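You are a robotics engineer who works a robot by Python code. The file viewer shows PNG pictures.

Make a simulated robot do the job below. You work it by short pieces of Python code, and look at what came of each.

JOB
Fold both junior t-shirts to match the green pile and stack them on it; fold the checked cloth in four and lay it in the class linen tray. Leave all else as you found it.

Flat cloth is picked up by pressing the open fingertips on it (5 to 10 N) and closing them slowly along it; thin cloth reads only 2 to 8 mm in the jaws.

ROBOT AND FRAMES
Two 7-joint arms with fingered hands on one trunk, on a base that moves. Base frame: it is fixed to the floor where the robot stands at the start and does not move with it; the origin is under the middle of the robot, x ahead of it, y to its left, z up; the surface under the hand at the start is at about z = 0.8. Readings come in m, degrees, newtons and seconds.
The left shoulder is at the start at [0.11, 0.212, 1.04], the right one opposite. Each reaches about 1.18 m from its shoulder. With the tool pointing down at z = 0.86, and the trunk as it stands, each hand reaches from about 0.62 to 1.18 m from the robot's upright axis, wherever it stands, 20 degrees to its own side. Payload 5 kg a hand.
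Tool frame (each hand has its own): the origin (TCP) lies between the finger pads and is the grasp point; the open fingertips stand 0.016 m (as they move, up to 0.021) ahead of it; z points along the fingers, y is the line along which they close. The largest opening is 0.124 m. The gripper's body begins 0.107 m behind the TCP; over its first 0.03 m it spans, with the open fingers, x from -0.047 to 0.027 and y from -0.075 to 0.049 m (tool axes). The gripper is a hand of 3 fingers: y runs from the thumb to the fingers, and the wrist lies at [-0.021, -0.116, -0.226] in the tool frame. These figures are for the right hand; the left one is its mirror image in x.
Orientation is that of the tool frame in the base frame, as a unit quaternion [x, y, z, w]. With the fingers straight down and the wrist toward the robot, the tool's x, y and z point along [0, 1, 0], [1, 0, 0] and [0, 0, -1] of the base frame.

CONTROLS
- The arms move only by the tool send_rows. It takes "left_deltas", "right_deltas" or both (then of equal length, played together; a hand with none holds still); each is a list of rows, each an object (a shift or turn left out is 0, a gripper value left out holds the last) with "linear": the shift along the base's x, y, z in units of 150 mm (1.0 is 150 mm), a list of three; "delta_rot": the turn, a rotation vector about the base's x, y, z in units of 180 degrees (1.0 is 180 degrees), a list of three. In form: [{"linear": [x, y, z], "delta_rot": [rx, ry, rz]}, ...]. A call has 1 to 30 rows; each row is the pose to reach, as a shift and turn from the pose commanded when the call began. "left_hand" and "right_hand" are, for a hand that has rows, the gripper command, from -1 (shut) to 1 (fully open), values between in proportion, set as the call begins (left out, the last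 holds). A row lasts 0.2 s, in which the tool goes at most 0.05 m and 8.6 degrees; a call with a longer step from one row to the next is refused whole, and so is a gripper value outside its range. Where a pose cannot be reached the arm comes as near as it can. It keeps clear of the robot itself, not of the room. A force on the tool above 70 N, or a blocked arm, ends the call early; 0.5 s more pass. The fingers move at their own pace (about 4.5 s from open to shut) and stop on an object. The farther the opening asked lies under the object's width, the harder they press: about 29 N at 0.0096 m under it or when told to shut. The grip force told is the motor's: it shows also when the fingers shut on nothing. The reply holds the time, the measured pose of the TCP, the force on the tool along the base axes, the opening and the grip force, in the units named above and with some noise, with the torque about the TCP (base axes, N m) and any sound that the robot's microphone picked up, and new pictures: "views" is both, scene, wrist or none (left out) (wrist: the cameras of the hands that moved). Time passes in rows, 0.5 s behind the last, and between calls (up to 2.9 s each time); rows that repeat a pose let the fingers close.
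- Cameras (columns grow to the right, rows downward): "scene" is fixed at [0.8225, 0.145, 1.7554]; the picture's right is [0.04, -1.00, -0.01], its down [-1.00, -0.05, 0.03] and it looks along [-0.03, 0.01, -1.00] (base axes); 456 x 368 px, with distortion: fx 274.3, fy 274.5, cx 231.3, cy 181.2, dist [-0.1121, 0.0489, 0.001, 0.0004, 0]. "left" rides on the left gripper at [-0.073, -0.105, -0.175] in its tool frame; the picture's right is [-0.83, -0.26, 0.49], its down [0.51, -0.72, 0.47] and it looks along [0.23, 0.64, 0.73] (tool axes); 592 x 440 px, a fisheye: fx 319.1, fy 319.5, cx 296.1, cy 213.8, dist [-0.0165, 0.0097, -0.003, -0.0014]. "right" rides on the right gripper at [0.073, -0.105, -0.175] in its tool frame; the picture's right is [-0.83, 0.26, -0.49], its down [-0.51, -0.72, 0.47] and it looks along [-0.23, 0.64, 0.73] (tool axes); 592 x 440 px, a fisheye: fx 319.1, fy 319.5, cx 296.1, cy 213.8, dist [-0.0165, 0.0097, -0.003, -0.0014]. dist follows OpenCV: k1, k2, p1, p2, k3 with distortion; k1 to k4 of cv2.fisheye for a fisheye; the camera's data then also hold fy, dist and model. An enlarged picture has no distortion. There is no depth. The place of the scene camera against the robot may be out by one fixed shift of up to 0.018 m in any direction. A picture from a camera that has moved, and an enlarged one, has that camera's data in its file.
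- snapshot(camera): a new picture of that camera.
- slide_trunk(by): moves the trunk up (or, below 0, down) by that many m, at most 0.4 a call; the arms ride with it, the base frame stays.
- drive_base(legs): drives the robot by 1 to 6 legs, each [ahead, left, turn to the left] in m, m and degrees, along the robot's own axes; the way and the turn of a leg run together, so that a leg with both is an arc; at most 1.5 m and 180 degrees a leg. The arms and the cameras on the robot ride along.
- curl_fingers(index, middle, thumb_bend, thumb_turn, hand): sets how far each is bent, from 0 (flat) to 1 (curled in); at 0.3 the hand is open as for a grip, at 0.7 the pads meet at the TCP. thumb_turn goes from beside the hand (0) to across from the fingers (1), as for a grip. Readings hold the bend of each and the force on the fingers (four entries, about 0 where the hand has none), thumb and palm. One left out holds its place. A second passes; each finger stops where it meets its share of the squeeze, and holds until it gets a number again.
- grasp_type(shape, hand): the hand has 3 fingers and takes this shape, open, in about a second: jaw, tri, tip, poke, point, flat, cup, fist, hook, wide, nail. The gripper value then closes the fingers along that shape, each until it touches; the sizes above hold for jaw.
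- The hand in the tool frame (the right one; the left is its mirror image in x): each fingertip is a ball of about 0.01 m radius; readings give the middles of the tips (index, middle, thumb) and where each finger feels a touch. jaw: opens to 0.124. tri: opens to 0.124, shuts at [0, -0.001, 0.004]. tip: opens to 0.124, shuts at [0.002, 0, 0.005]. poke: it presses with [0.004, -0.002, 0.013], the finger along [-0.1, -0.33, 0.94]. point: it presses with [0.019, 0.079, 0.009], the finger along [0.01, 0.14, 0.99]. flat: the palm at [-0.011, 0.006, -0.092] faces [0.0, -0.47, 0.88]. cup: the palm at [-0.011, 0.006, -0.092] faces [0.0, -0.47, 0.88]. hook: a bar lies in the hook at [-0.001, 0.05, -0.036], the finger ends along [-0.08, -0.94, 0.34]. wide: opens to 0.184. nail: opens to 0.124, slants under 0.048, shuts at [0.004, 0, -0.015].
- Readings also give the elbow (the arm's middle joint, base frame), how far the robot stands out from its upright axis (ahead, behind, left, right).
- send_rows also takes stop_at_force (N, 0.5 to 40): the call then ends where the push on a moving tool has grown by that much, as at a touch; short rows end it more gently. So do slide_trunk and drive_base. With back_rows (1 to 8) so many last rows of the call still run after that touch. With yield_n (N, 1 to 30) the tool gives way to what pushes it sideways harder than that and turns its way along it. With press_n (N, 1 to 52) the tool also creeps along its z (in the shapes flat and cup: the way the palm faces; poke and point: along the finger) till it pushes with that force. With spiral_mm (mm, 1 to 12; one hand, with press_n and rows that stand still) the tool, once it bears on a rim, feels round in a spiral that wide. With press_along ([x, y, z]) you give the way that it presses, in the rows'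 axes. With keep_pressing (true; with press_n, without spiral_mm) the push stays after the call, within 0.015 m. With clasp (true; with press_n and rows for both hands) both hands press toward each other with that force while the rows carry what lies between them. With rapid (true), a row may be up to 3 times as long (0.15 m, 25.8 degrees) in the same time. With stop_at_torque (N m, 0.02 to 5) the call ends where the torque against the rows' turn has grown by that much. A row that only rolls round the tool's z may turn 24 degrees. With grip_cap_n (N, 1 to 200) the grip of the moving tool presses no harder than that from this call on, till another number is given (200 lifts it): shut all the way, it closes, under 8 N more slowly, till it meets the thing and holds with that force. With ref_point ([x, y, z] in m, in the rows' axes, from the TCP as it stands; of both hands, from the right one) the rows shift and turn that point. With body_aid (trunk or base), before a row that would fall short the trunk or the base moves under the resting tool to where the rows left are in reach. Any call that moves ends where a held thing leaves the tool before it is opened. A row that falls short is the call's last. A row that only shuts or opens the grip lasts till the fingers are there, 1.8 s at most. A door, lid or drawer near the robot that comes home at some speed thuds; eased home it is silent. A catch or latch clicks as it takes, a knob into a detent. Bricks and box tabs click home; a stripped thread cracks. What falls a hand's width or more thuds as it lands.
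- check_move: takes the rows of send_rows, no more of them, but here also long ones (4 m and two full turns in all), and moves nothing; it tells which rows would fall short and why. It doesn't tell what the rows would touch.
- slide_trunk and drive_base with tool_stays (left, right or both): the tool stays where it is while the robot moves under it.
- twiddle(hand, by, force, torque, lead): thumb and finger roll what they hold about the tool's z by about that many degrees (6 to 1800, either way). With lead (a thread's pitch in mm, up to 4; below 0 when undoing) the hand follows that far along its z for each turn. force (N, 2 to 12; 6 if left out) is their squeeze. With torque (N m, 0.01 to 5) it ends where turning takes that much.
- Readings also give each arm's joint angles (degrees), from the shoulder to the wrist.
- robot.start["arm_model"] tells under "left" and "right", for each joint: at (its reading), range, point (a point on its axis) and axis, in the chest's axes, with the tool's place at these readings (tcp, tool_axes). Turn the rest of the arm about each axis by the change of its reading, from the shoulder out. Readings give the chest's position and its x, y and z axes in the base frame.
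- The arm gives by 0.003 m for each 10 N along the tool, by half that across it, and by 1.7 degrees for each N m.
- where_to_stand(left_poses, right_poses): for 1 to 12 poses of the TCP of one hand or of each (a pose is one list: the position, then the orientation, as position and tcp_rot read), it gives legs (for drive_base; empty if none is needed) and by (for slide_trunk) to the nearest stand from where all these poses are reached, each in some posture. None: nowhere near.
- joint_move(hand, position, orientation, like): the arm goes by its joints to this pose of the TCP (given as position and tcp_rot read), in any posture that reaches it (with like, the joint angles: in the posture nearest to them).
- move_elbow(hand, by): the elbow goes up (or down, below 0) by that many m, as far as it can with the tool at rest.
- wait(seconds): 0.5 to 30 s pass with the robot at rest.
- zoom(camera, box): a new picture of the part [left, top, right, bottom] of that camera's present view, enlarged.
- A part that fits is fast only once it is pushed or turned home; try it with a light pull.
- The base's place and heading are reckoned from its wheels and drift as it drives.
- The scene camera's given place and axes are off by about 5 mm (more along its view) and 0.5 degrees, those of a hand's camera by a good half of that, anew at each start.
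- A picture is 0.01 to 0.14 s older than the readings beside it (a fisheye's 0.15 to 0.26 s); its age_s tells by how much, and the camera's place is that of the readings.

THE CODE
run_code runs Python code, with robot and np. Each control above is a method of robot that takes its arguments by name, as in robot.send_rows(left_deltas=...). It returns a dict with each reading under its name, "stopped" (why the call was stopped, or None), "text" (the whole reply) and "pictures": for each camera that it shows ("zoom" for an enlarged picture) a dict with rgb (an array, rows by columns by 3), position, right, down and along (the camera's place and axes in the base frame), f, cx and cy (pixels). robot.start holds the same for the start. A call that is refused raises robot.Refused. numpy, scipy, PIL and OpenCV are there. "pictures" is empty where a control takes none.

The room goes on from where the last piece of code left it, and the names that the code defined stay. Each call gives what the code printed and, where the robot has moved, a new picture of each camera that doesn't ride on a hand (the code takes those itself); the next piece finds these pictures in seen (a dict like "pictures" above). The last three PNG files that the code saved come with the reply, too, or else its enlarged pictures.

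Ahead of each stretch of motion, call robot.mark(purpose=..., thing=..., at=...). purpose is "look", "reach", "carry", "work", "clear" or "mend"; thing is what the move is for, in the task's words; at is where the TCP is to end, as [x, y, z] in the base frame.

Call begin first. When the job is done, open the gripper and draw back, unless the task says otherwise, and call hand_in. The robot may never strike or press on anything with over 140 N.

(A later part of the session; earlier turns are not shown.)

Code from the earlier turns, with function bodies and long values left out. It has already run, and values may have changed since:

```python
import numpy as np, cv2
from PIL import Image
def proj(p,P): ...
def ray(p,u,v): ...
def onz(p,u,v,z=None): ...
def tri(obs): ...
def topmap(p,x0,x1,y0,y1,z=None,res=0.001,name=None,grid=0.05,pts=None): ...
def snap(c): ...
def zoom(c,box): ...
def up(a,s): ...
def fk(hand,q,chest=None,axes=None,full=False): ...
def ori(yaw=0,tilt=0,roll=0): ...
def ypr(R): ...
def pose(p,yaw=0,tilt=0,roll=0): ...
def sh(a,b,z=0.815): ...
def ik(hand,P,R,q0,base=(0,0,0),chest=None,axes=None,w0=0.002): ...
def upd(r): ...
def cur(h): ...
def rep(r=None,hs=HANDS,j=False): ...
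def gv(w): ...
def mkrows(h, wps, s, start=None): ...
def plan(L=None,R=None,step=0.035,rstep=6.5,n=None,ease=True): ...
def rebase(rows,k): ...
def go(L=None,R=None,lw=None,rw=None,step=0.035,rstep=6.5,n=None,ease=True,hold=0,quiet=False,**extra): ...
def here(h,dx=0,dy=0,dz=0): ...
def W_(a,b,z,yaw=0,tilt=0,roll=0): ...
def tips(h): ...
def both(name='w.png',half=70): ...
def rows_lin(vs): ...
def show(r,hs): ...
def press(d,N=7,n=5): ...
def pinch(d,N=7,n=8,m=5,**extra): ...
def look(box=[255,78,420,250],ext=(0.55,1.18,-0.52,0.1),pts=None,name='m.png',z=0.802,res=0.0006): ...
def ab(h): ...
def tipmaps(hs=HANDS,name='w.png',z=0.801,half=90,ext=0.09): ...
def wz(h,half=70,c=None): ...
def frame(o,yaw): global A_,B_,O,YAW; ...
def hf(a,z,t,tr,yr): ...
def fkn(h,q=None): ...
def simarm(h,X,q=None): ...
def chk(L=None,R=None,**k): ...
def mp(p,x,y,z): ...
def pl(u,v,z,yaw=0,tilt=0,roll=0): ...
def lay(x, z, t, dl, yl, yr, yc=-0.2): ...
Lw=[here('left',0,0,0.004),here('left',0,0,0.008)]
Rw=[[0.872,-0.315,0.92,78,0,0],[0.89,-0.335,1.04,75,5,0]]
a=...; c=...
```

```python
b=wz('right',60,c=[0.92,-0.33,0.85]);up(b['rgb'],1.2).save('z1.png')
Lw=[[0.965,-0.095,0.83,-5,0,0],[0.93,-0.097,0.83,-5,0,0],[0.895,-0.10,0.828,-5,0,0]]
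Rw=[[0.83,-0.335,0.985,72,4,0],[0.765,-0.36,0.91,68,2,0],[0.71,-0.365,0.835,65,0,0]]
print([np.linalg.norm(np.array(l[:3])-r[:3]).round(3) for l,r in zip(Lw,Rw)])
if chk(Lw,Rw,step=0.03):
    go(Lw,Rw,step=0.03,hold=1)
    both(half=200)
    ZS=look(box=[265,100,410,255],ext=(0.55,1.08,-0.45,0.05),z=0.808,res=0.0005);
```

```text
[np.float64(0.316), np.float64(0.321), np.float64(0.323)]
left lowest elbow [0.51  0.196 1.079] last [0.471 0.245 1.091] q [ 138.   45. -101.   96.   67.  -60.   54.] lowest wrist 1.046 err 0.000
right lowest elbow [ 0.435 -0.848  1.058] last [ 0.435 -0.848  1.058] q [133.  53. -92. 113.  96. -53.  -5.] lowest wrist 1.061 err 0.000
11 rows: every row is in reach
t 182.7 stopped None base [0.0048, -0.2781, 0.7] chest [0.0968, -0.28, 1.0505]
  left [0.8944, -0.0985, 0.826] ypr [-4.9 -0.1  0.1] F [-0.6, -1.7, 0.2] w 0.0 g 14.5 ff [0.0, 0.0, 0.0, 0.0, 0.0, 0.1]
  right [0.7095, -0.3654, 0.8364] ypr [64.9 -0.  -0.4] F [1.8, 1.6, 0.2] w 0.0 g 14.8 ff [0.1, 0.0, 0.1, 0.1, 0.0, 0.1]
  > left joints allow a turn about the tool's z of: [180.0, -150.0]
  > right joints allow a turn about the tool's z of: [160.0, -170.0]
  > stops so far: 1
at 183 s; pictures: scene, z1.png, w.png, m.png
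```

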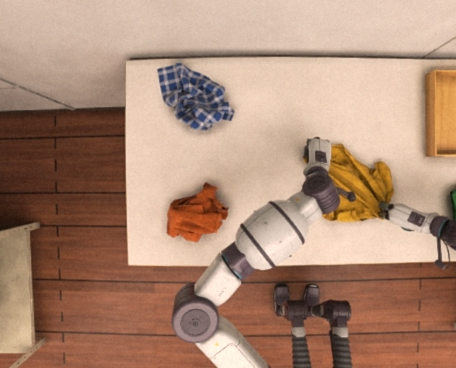

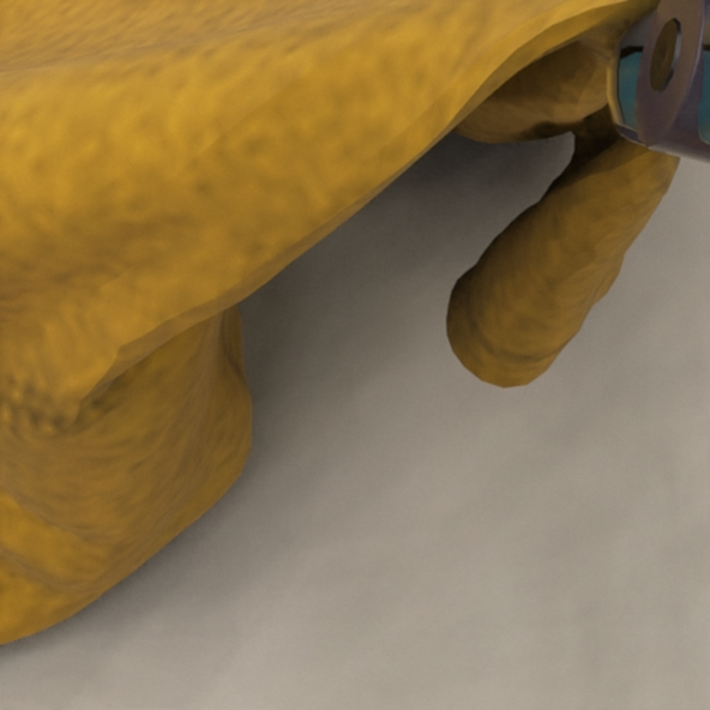

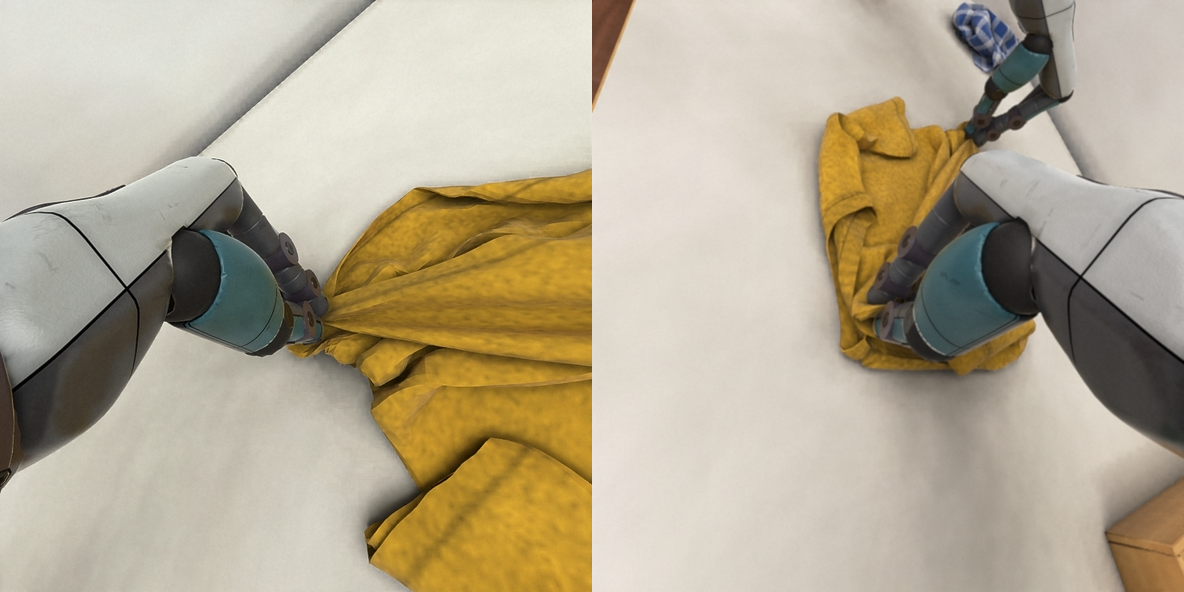

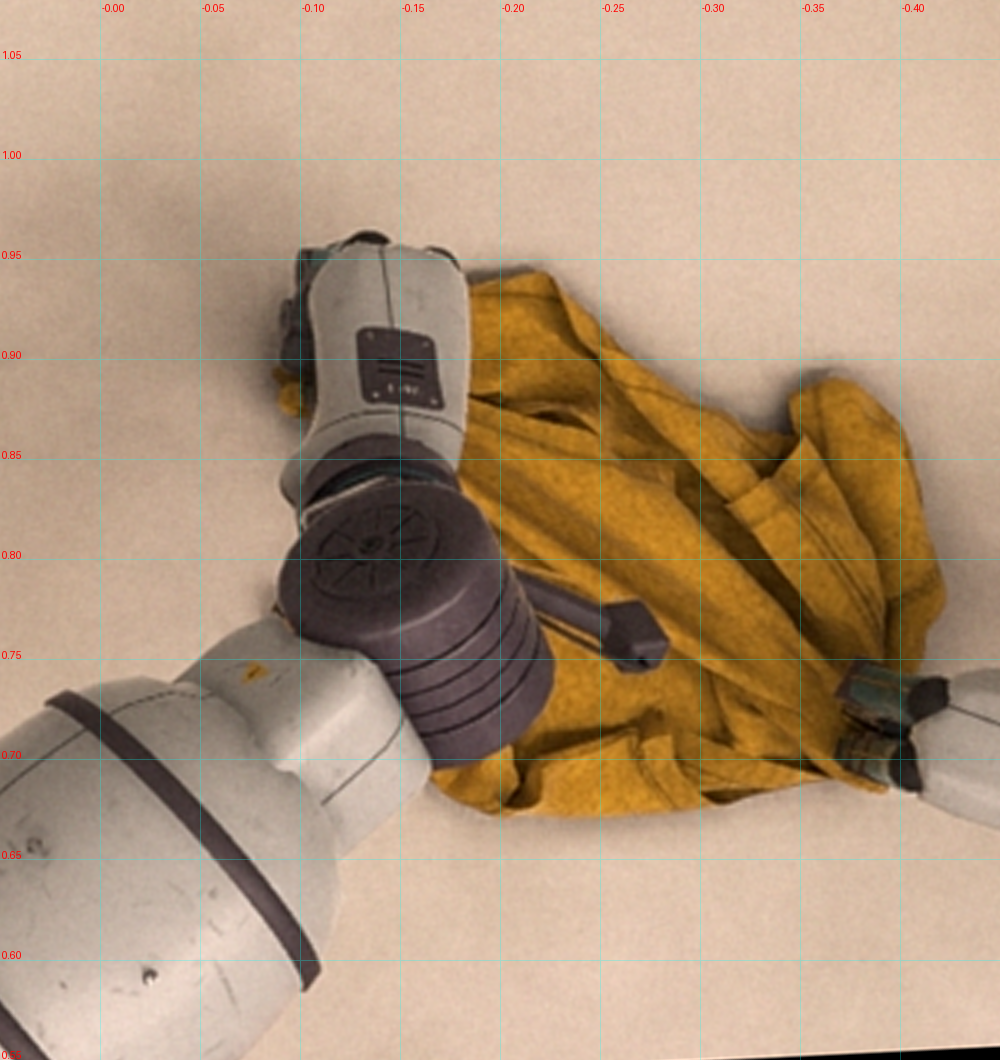

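```python
go(R=[here('right',0,0,0.004)],rw=0.03,n=2,hold=3,quiet=True)
Rw=[[0.715,-0.368,0.885,58,0,0],[0.80,-0.37,0.915,30,0,0]]
if chk(None,Rw,step=0.03):
    go(R=Rw,step=0.03,hold=1)
    b=wz('right',70,c=[0.845,-0.34,0.82]);ZS=zoom('scene',[345,150,405,200])
    W=Image.new('RGB',(1330,592));W.paste(up(b['rgb'],1),(0,0));W.paste(up(ZS['rgb'],1.6),(592,0));W.save('w.png')
    topmap(b,0.76,0.94,-0.44,-0.26,z=0.825,res=0.0003,name='m.png',grid=0.02)
```

```text
right lowest elbow [ 0.432 -0.849  1.069] last [ 0.463 -0.813  1.113] q [141.  47. -94. 107.  79. -61.  35.] lowest wrist 1.086 err 0.000
7 rows: every row is in reach
t 186.4 stopped None base [0.0048, -0.2781, 0.7] chest [0.0964, -0.2803, 1.0524]
  right [0.8001, -0.3693, 0.9144] ypr [30.3 -0.1 -0.1] F [0.1, 0.0, -0.3] w 0.0306 g 0.0 ff [0.1, 0.0, 0.1, 0.0, 0.1, 0.0]
  > right joints allow a turn about the tool's z of: [160.0, -190.0]
  > stops so far: 1
at 188 s; pictures: scene, w.png, m.png
```

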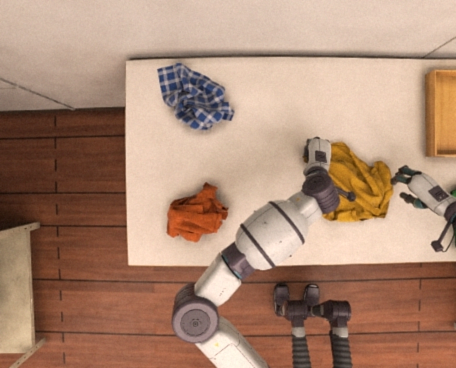

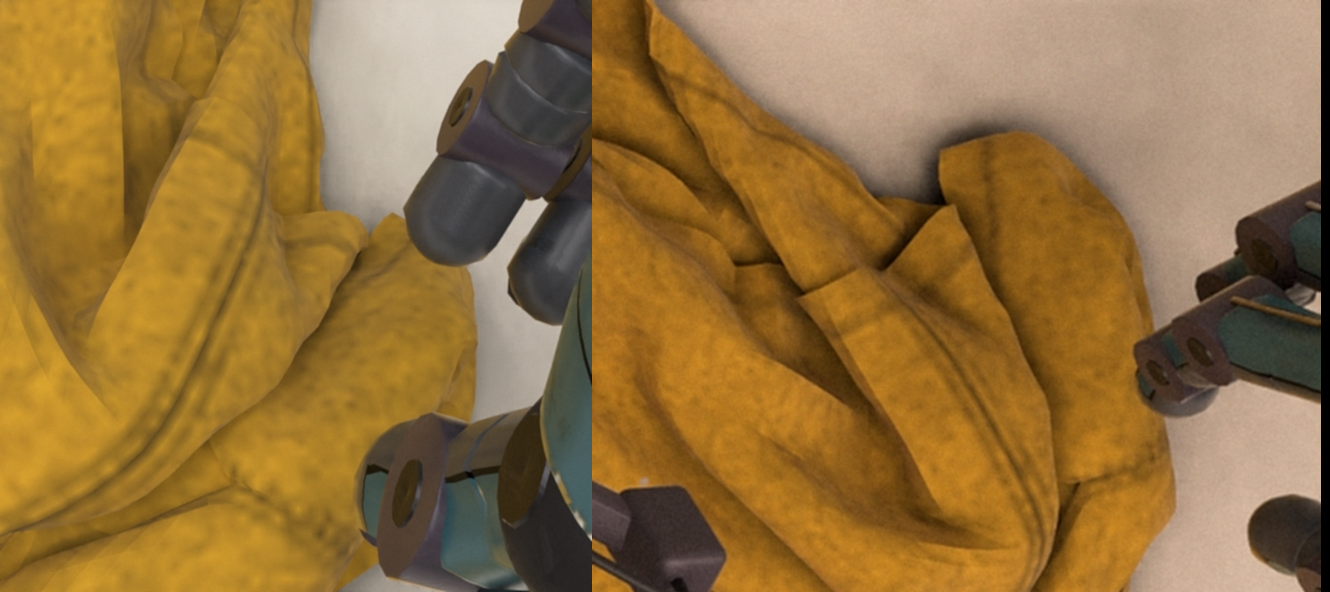

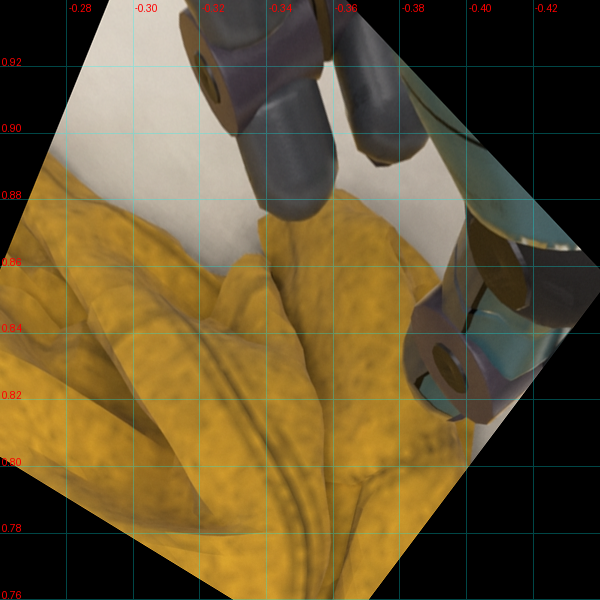

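```python
def S(u,v,x0=592,k=1.6): return (ZS,(u-x0)/k,v/k)
print('seam end',tri([S(868,268),(b,272,103)]))
print('seam/hem stitch',tri([S(897,298),(b,262,163)]))
print('left tip',tri([S(799,297),(b,192,102)]))
print('right tip',tri([S(955,205),(b,362,222)]))
print('sleeve tip',tri([S(941,152),(b,393,213)]))
```

```text
seam end (array([ 0.84756641, -0.30207932,  0.848082  ]), [array([-2.8,  2.2]), array([6.3, 0.7])])
seam/hem stitch (array([ 0.83897245, -0.31314109,  0.84319255]), [array([-3.5,  2.8]), array([8.1, 0.8])])
left tip (array([ 0.83833538, -0.28925402,  0.83389271]), [array([-2.7,  2.5]), array([6.5, 0.5])])
right tip (array([ 0.86736965, -0.33709594,  0.82442369]), [array([-5.9,  4. ]), array([11.6,  1.6])])
sleeve tip (array([ 0.88438114, -0.33813372,  0.81403567]), [array([-4.2,  2.7]), array([7.6, 1.2])])
at 188 s; pictures: none, as the robot has not moved
```

```python
SOFF=np.array([-0.002,0.008,0.0])
def fixs(c,p):
    if c=='scene': p=dict(p);p['position']=np.array([0.8225,0.145,1.7554])+SOFF
    return p
def snap(c): return fixs(c,robot.snapshot(camera=c)['pictures'][c])
def zoom(c,box): return fixs(c,robot.zoom(camera=c,box=[int(b) for b in box])['pictures']['zoom'])
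ZS=fixs('scene',ZS)
print('seam end',tri([S(868,268),(b,272,103)]))
print('seam/hem stitch',tri([S(897,298),(b,262,163)]))
print('left tip',tri([S(799,297),(b,192,102)]))
print('sleeve tip',tri([S(941,152),(b,393,213)]))
Rw=[[0.825,-0.33,0.90,80,0,0],[0.832,-0.315,0.87,108,0,0],[0.832,-0.313,0.84,110,0,0]]
chk(None,Rw,step=0.03)
```

```text
seam end (array([ 0.84797633, -0.29909767,  0.84327519]), [array([ 3.2, -2.3]), array([-7.2, -0.7])])
seam/hem stitch (array([ 0.83933621, -0.3103095 ,  0.8381734 ]), [array([ 2.4, -1.7]), array([-5.5, -0.5])])
left tip (array([ 0.83877603, -0.2861329 ,  0.82861029]), [array([ 2.6, -2.2]), array([-6.5, -0.4])])
sleeve tip (array([ 0.88480106, -0.33552745,  0.80946925]), [array([ 2.4, -1.4]), array([-4.4, -0.6])])
right lowest elbow [ 0.549 -0.692  1.023] last [ 0.549 -0.692  1.023] q [126.  29. -82.  73. 119. -81. -67.] lowest wrist 1.066 err 0.000
16 rows: every row is in reach
at 192 s; pictures: scene
```

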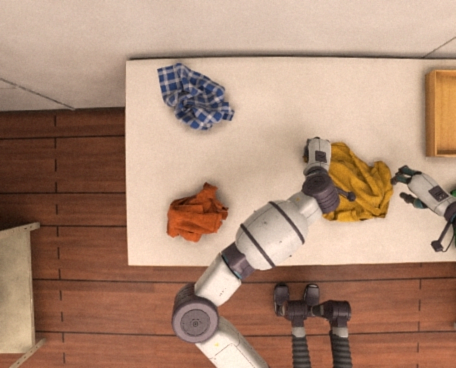

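```python
Rw=[[0.825,-0.33,0.90,80,0,0],[0.832,-0.315,0.87,108,0,0],[0.832,-0.313,0.829,110,0,0]]
robot.mark(purpose='mend',thing='yellow t-shirt',at=[0.832,-0.313,0.829])
go(R=Rw,rw=0.05,step=0.025,hold=1)
a=wz('right',80)
pinch({'right':[0,0,0]},N=0,n=10,grip_cap_n=15);rep(hs=['right'],j=True)
b=wz('right',80)
W=Image.new('RGB',(1184,592));W.paste(up(a['rgb'],1),(0,0));W.paste(up(b['rgb'],1),(592,0));W.save('w.png')
c=zoom('scene',[320,140,405,220]);up(c['rgb'],2).save('z1.png')
```

```text
t 196.1 stopped None base [0.0048, -0.2781, 0.7] chest [0.097, -0.2802, 1.0499]
  right [0.8323, -0.3133, 0.8293] ypr [109.8   0.2   0.2] F [0.0, -0.2, 0.0] w 0.0479 g 0.0 ff [0.0, 0.0, 0.0, 0.0, 0.1, 0.0]
  > right joints allow a turn about the tool's z of: [230.0, -110.0]
  > stops so far: 1
t 200.5 stopped None base [0.0048, -0.2781, 0.7] chest [0.0971, -0.2803, 1.0499]
  right [0.8324, -0.3135, 0.8291] ypr [109.7   0.2   0.2] F [0.1, -0.2, -0.2] w 0.0 g 15.1 ff [0.1, 0.0, 0.1, 0.0, 0.0, 0.1]
  > stops so far: 1
t 200.5 stopped None base [0.0048, -0.2781, 0.7] chest [0.0971, -0.2803, 1.0499]
  right [0.8324, -0.3135, 0.8291] ypr [109.7   0.2   0.2] F [0.1, -0.2, -0.2] w 0.0 g 15.1 ff [0.1, 0.0, 0.1, 0.0, 0.0, 0.1]
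    q [124.9, 29.4, -81.3, 73.0, 119.1, -80.6, -67.3] el [0.5491, -0.6929, 1.014] tips [[0.0094, 0.005, 0.0045], [-0.0158, 0.0058, 0.0046], [0.0019, -0.015, 0.0057]]
at 201 s; pictures: scene, w.png, z1.png
```

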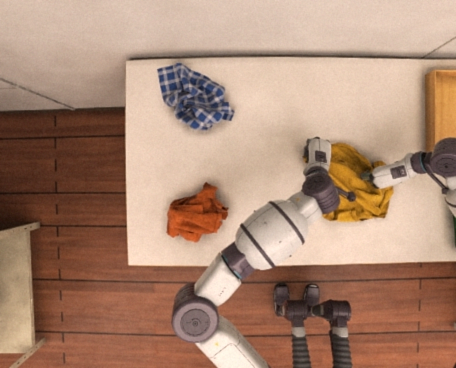

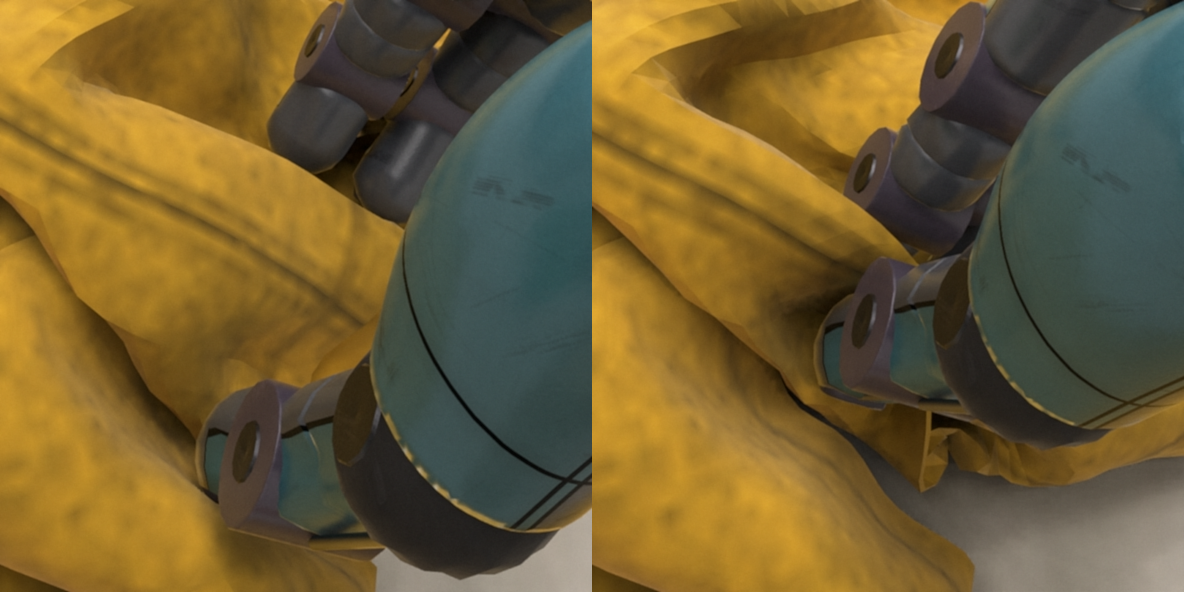

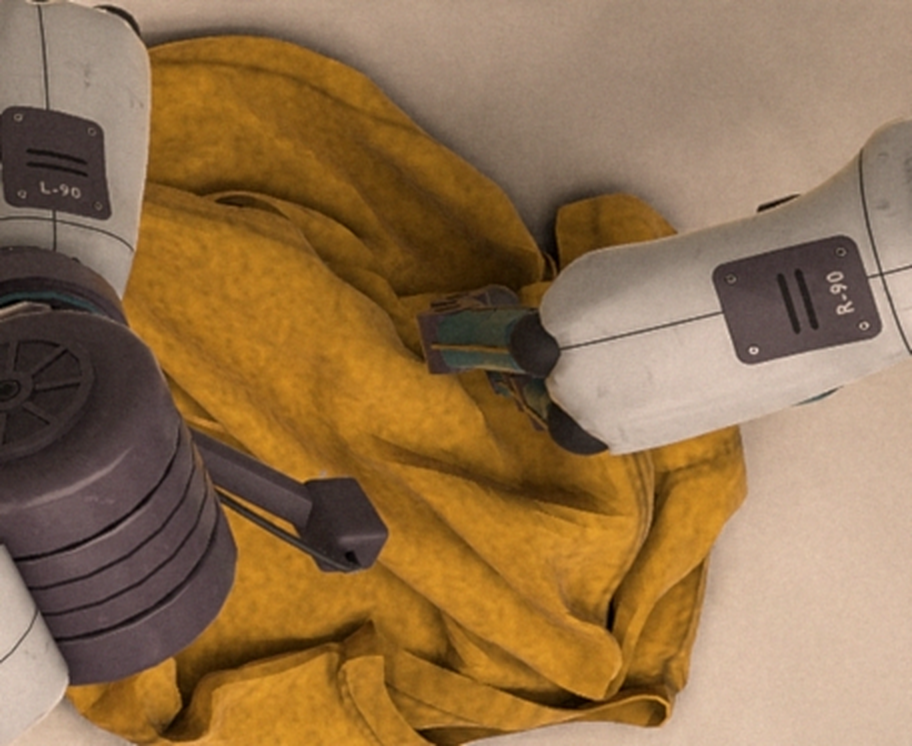

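```python
Lw=[[0.875,-0.09,0.93,-10,0,0],[0.80,-0.085,1.1,-25,5,0],[0.70,-0.085,1.27,-38,12,0],[0.62,-0.085,1.335,-45,18,0]]
Rw=[[0.845,-0.345,0.94,105,0,0],[0.80,-0.375,1.1,95,5,0],[0.70,-0.383,1.27,85,12,0],[0.62,-0.385,1.335,80,18,0]]
if chk(Lw,Rw):
    go(Lw,Rw,step=0.035,hold=3);rep(j=True)
    a=wz('left',200,c=cur('left')[0]-[0,0.1,0.2]);b=wz('right',200,c=cur('right')[0]-[0,-0.1,0.2])
    W=Image.new('RGB',(1184,592));W.paste(up(a['rgb'],1),(0,0));W.paste(up(b['rgb'],1),(592,0));W.save('w.png')
    c=zoom('scene',[260,180,456,340]);up(c['rgb'],2).save('z1.png')
```

```text
left lowest elbow [0.469 0.247 1.094] last [0.321 0.325 1.214] q [166.  59. -74. 103. 115. -76.  12.] lowest wrist 1.061 err 0.000
right lowest elbow [ 0.549 -0.694  1.02 ] last [ 0.415 -0.823  1.211] q [156.  48. -66.  92. 134. -79. -16.] lowest wrist 1.064 err 0.000
21 rows: every row is in reach
t 205.6 stopped None base [0.0048, -0.2781, 0.7] chest [0.0969, -0.2803, 1.0505]
  left [0.6197, -0.0852, 1.335] ypr [-45.1  18.    0.2] F [0.3, -3.6, -0.4] w 0.0 g 14.5 ff [0.1, 0.1, 0.0, 0.1, 0.0, 0.0]
  right [0.6197, -0.3843, 1.3348] ypr [80.1 18.1 -0.2] F [0.0, 3.1, -0.3] w 0.0 g 15.6 ff [0.0, 0.0, 0.0, 0.0, 0.1, 0.1]
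  > left joints allow a turn about the tool's z of: [100.0, -80.0]
  > right joints allow a turn about the tool's z of: [110.0, -70.0]
  > stops so far: 1
t 205.6 stopped None base [0.0048, -0.2781, 0.7] chest [0.0969, -0.2803, 1.0505]
  left [0.6197, -0.0852, 1.335] ypr [-45.1  18.    0.2] F [0.3, -3.6, -0.4] w 0.0 g 14.5 ff [0.1, 0.1, 0.0, 0.1, 0.0, 0.0]
    q [151.1, 54.7, -52.7, 102.6, 106.7, -85.4, 15.3] el [0.3769, 0.3081, 1.1729] tips [[-0.009, 0.0012, 0.0046], [0.0161, 0.0065, 0.0046], [0.0017, -0.0075, 0.0046]]
  right [0.6197, -0.3843, 1.3348] ypr [80.1 18.1 -0.2] F [0.0, 3.1, -0.3] w 0.0 g 15.6 ff [0.0, 0.0, 0.0, 0.0, 0.1, 0.1]
    q [151.4, 46.4, -59.1, 92.2, 130.2, -81.5, -13.6] el [0.4339, -0.8151, 1.192] tips [[0.0103, 0.004, 0.005], [-0.016, 0.0064, 0.0056], [-0.0007, -0.0151, 0.0063]]
at 207 s; pictures: scene, w.png, z1.png
```

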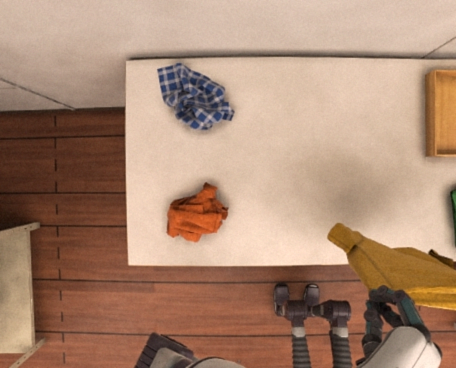

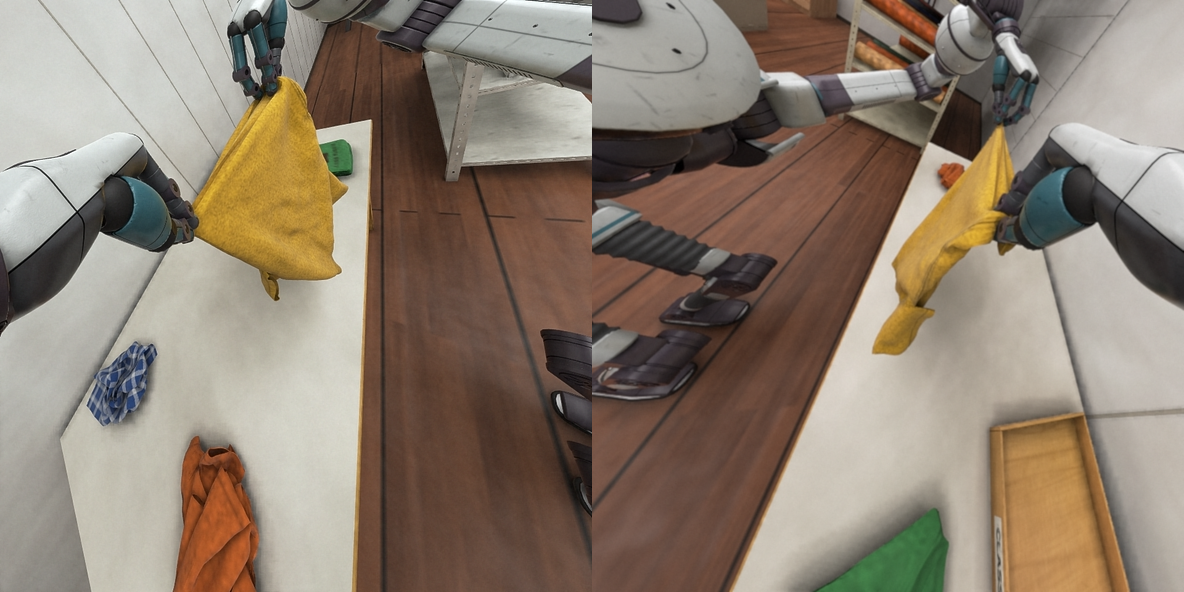

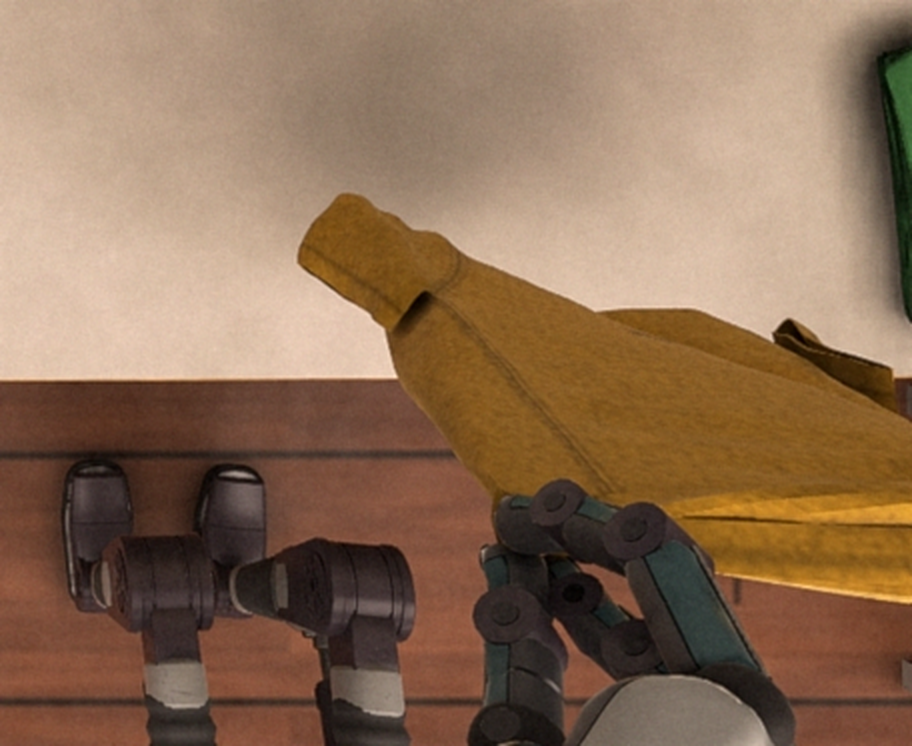

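```python
a=wz('left',75,c=[0.6,-0.24,0.98]);b=wz('right',75,c=[0.6,-0.26,0.98])
W=Image.new('RGB',(1776,888));W.paste(up(a['rgb'],1.5),(0,0));W.paste(up(b['rgb'],1.5),(888,0));W.save('w.png')
```

```text
at 207 s; pictures: w.png
```

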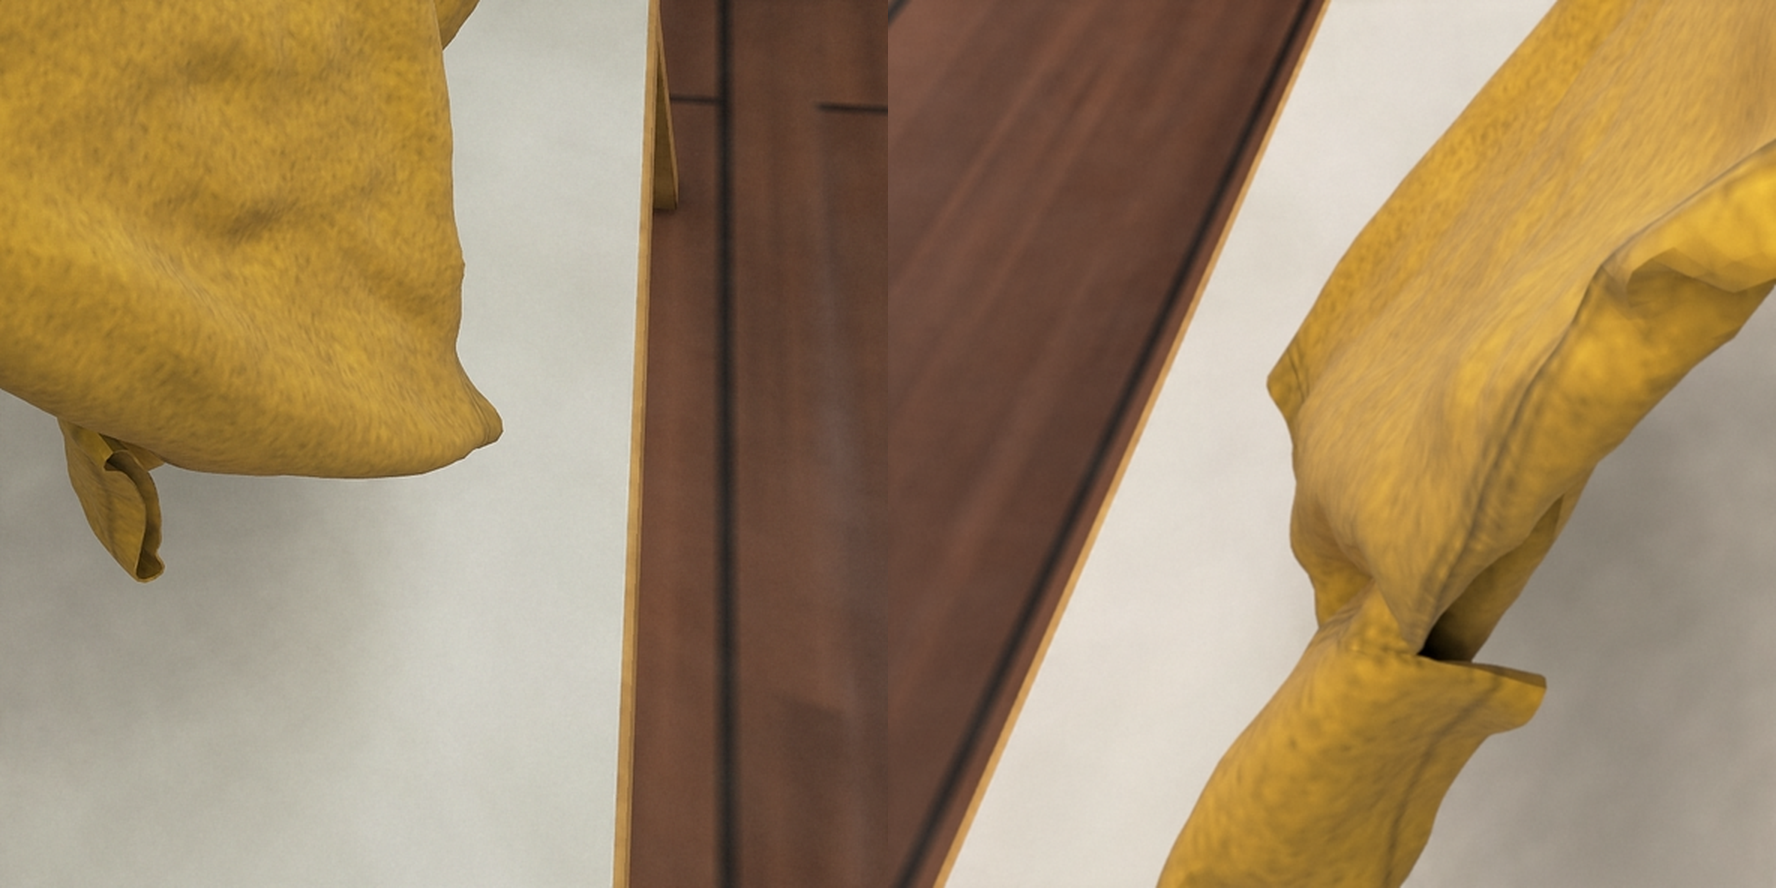

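```python
def lay2(x,z,t,yl,yr,yc=-0.235,d=0.295): return [x,yc+d/2,z,yl,t,0],[x,yc-d/2,z,yr,t,0]
P=[lay2(.575,1.315,18,-48,80),lay2(.61,1.255,16,-45,80),lay2(.72,1.175,12,-38,78),lay2(.85,1.055,8,-28,72),lay2(.97,.925,3,-18,66),lay2(1.05,.83,0,-12,60)]
if chk([p[0] for p in P],[p[1] for p in P],step=0.032):
    go([p[0] for p in P],[p[1] for p in P],step=0.032,hold=1)
    both(half=220)
    look(box=[255,60,440,270],ext=(0.5,1.2,-0.58,0.12),z=0.805,res=0.0007);
```

```text
left lowest elbow [0.541 0.142 1.009] last [0.541 0.142 1.009] q [124.  30. -78.  61.  70. -62.  20.] lowest wrist 1.056 err 0.000
right lowest elbow [ 0.581 -0.6    1.027] last [ 0.581 -0.6    1.027] q [126.  18. -79.  36. 106. -67. -46.] lowest wrist 1.056 err 0.000
28 rows: every row is in reach
t 213.3 stopped None base [0.0048, -0.2781, 0.7] chest [0.0965, -0.2805, 1.0501]
  left [1.0495, -0.0897, 0.8315] ypr [-12.3   0.   -0.3] F [0.0, -3.8, -0.1] w 0.0 g 15.4 ff [0.0, 0.0, 0.1, 0.1, 0.0, 0.1]
  right [1.0488, -0.3816, 0.8321] ypr [60.2 -0.3  0.2] F [-0.2, 3.7, 0.0] w 0.0 g 15.3 ff [0.0, 0.1, 0.0, 0.1, 0.0, 0.0]
  > left joints allow a turn about the tool's z of: [50.0, -90.0]
  > right joints allow a turn about the tool's z of: [140.0, -10.0]
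  > stops so far: 1
at 213 s; pictures: scene, w.png, m.png
```

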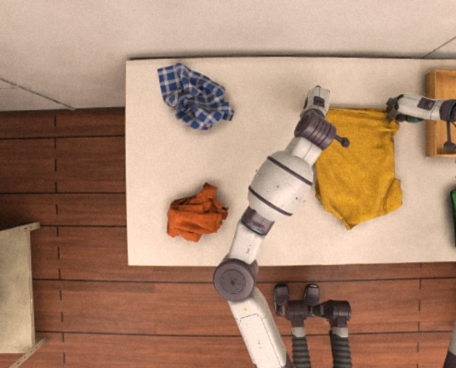

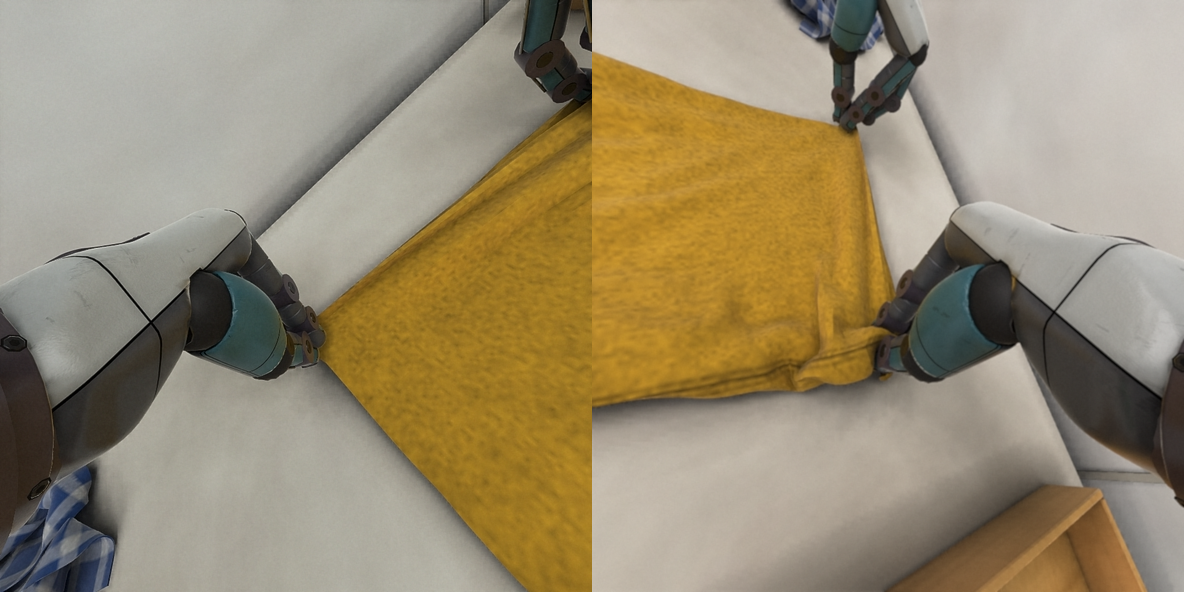

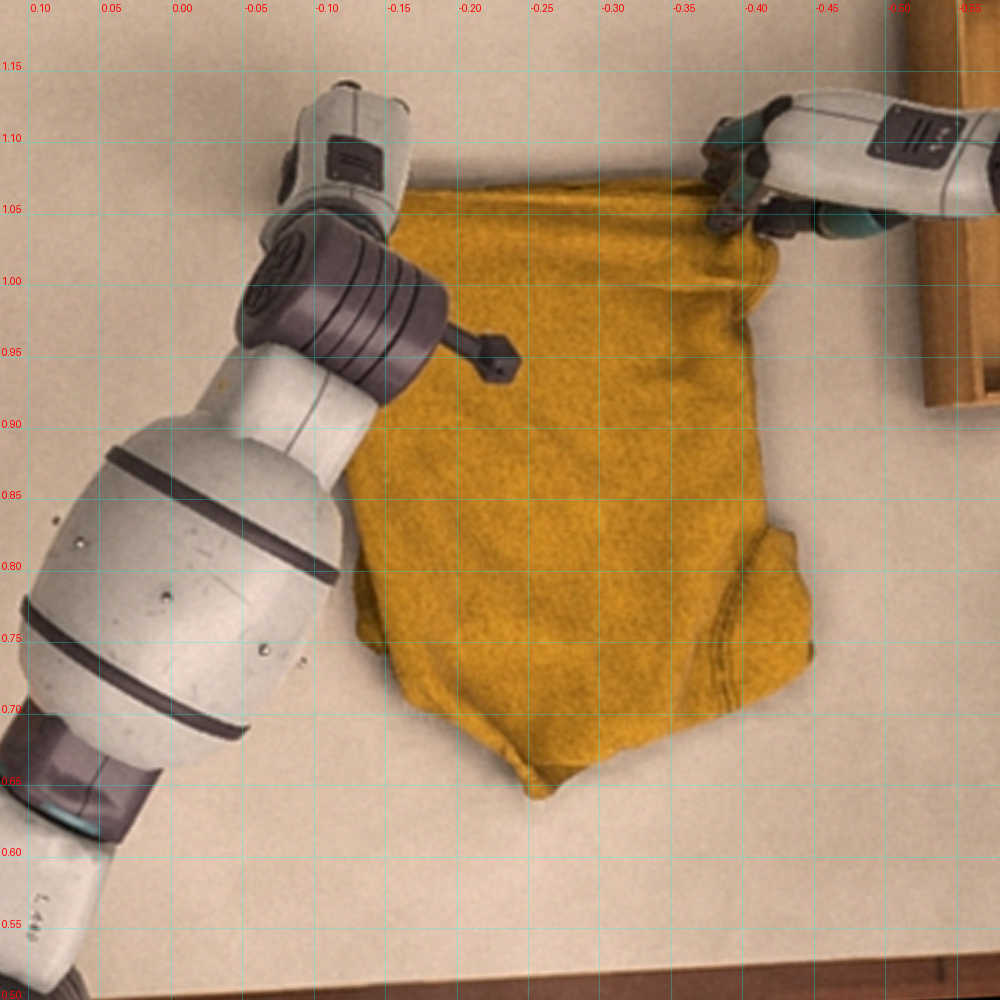

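```python
go([here('left',0.003,0,0)],[here('right',0.003,0,0)],lw=0.032,rw=0.034,n=2,hold=3,quiet=True)
Lw=[[1.055,-0.085,0.87,-14,0,0],[0.92,-0.05,0.92,-45,0,0],[0.80,-0.03,0.90,-70,0,0]]
Rw=[[1.055,-0.385,0.875,60,0,0],[0.92,-0.44,0.93,65,0,0],[0.78,-0.49,0.91,70,0,0]]
if chk(Lw,Rw,step=0.035):
    go(Lw,Rw,step=0.035,hold=1)
    a=wz('left',90,c=[0.75,-0.16,0.81]);b=wz('right',90,c=[0.73,-0.38,0.81])
    W=Image.new('RGB',(1776,888));W.paste(up(a['rgb'],1.5),(0,0));W.paste(up(b['rgb'],1.5),(888,0));W.save('w.png')
    ZS=look(box=[280,90,420,240],ext=(0.6,1.12,-0.5,0.0),z=0.808,res=0.0005);
```

```text
left lowest elbow [0.414 0.301 0.998] last [0.414 0.301 0.998] q [118.  54. -65.  92. 105. -76. -34.] lowest wrist 1.068 err 0.000
right lowest elbow [ 0.416 -0.865  1.031] last [ 0.416 -0.865  1.031] q [125.  55. -74.  97. 107. -71. -29.] lowest wrist 1.071 err 0.000
13 rows: every row is in reach
t 217.7 stopped None base [0.0048, -0.2781, 0.7] chest [0.097, -0.2803, 1.05]
  left [0.8002, -0.0299, 0.8998] ypr [-69.9   0.1   0.3] F [0.2, -0.2, -0.1] w 0.0334 g 0.1 ff [0.0, 0.1, 0.1, 0.1, 0.0, 0.1]
  right [0.7802, -0.4894, 0.9094] ypr [69.8  0.2 -0.4] F [0.1, -0.3, -0.1] w 0.0343 g 0.1 ff [0.0, 0.0, 0.1, 0.1, 0.1, 0.0]
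  > left joints allow a turn about the tool's z of: [140.0, -200.0]
  > right joints allow a turn about the tool's z of: [210.0, -140.0]
  > stops so far: 1
at 218 s; pictures: scene, w.png, m.png
```

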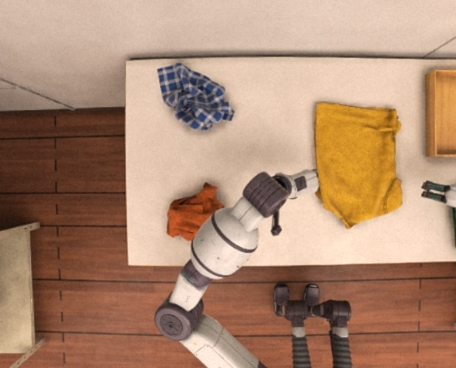

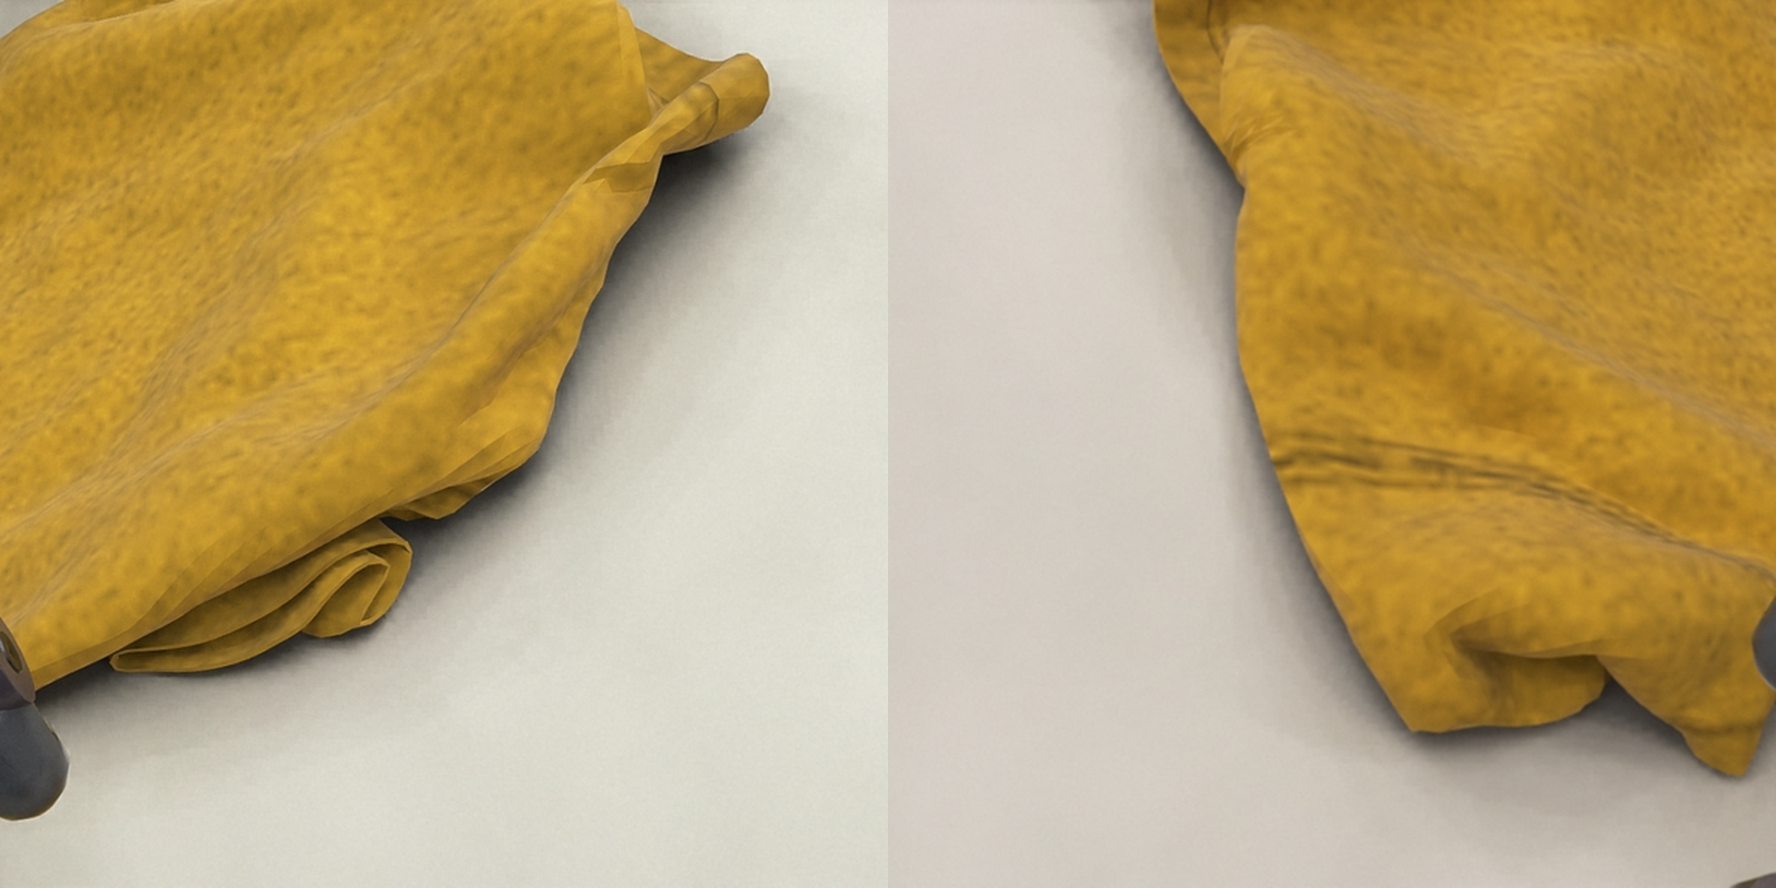

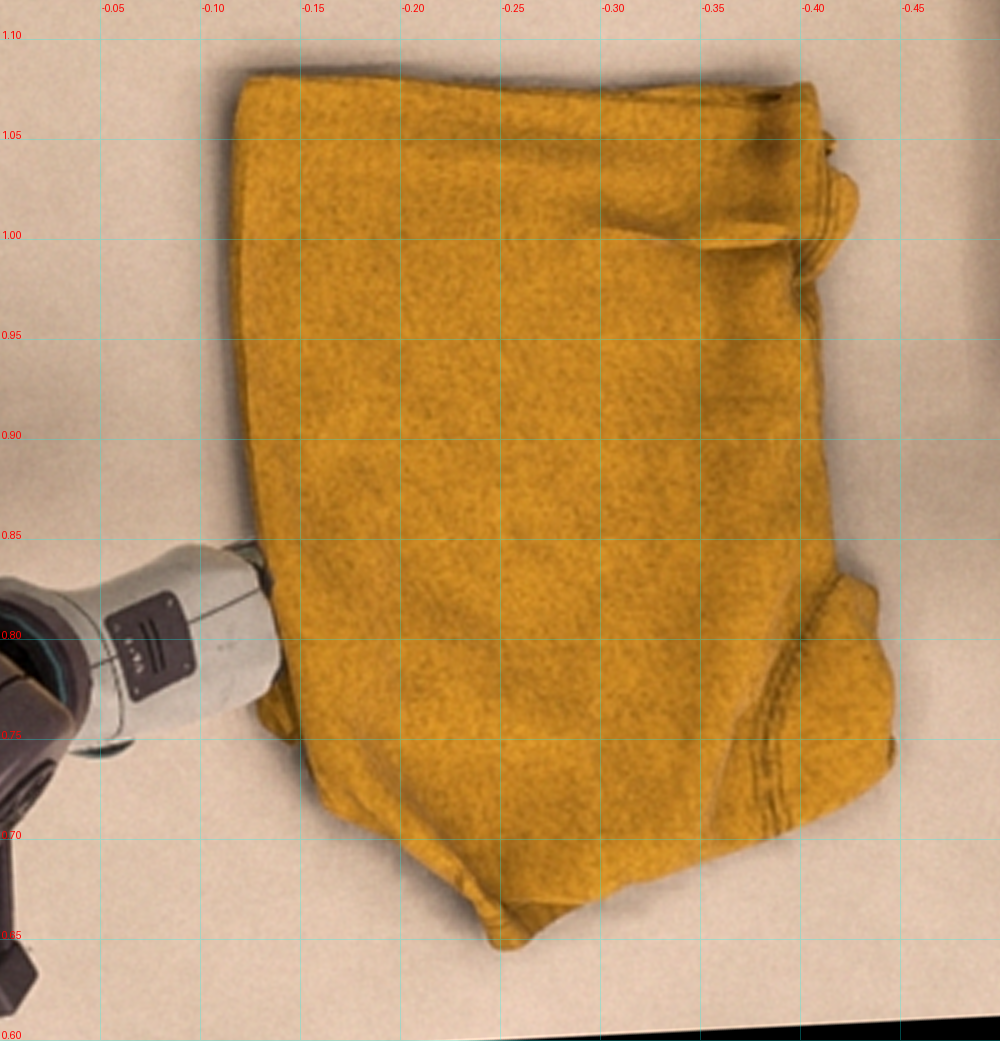

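```python
for q in [(112,662),(240,665),(340,636),(410,548),(380,520),(200,590),(520,455)]:
    print(q,[onz(a,q[0]/1.5,q[1]/1.5,zz).round(3) for zz in (0.80,0.81,0.82)])
topmap(a,0.66,0.86,-0.24,-0.04,z=0.805,res=0.0003,name='m_left.png',grid=0.02)
topmap(b,0.66,0.86,-0.5,-0.3,z=0.805,res=0.0003,name='m_right.png',grid=0.02)
c=wz('left',35,c=[0.78,-0.135,0.81]);up(c['rgb'],1.5).save('z1.png')
```

```text
(112, 662) [array([ 0.829, -0.132,  0.8  ]), array([ 0.824, -0.126,  0.81 ]), array([ 0.819, -0.12 ,  0.82 ])]
(240, 665) [array([ 0.794, -0.123,  0.8  ]), array([ 0.79 , -0.117,  0.81 ]), array([ 0.786, -0.111,  0.82 ])]
(340, 636) [array([ 0.768, -0.124,  0.8  ]), array([ 0.765, -0.118,  0.81 ]), array([ 0.762, -0.112,  0.82 ])]
(410, 548) [array([ 0.748, -0.144,  0.8  ]), array([ 0.746, -0.138,  0.81 ]), array([ 0.745, -0.131,  0.82 ])]
(380, 520) [array([ 0.755, -0.155,  0.8  ]), array([ 0.753, -0.148,  0.81 ]), array([ 0.75 , -0.141,  0.82 ])]
(200, 590) [array([ 0.804, -0.148,  0.8  ]), array([ 0.8  , -0.141,  0.81 ]), array([ 0.796, -0.134,  0.82 ])]
(520, 455) [array([ 0.72 , -0.163,  0.8  ]), array([ 0.719, -0.155,  0.81 ]), array([ 0.718, -0.148,  0.82 ])]
at 218 s; pictures: m_left.png, m_right.png, z1.png
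```

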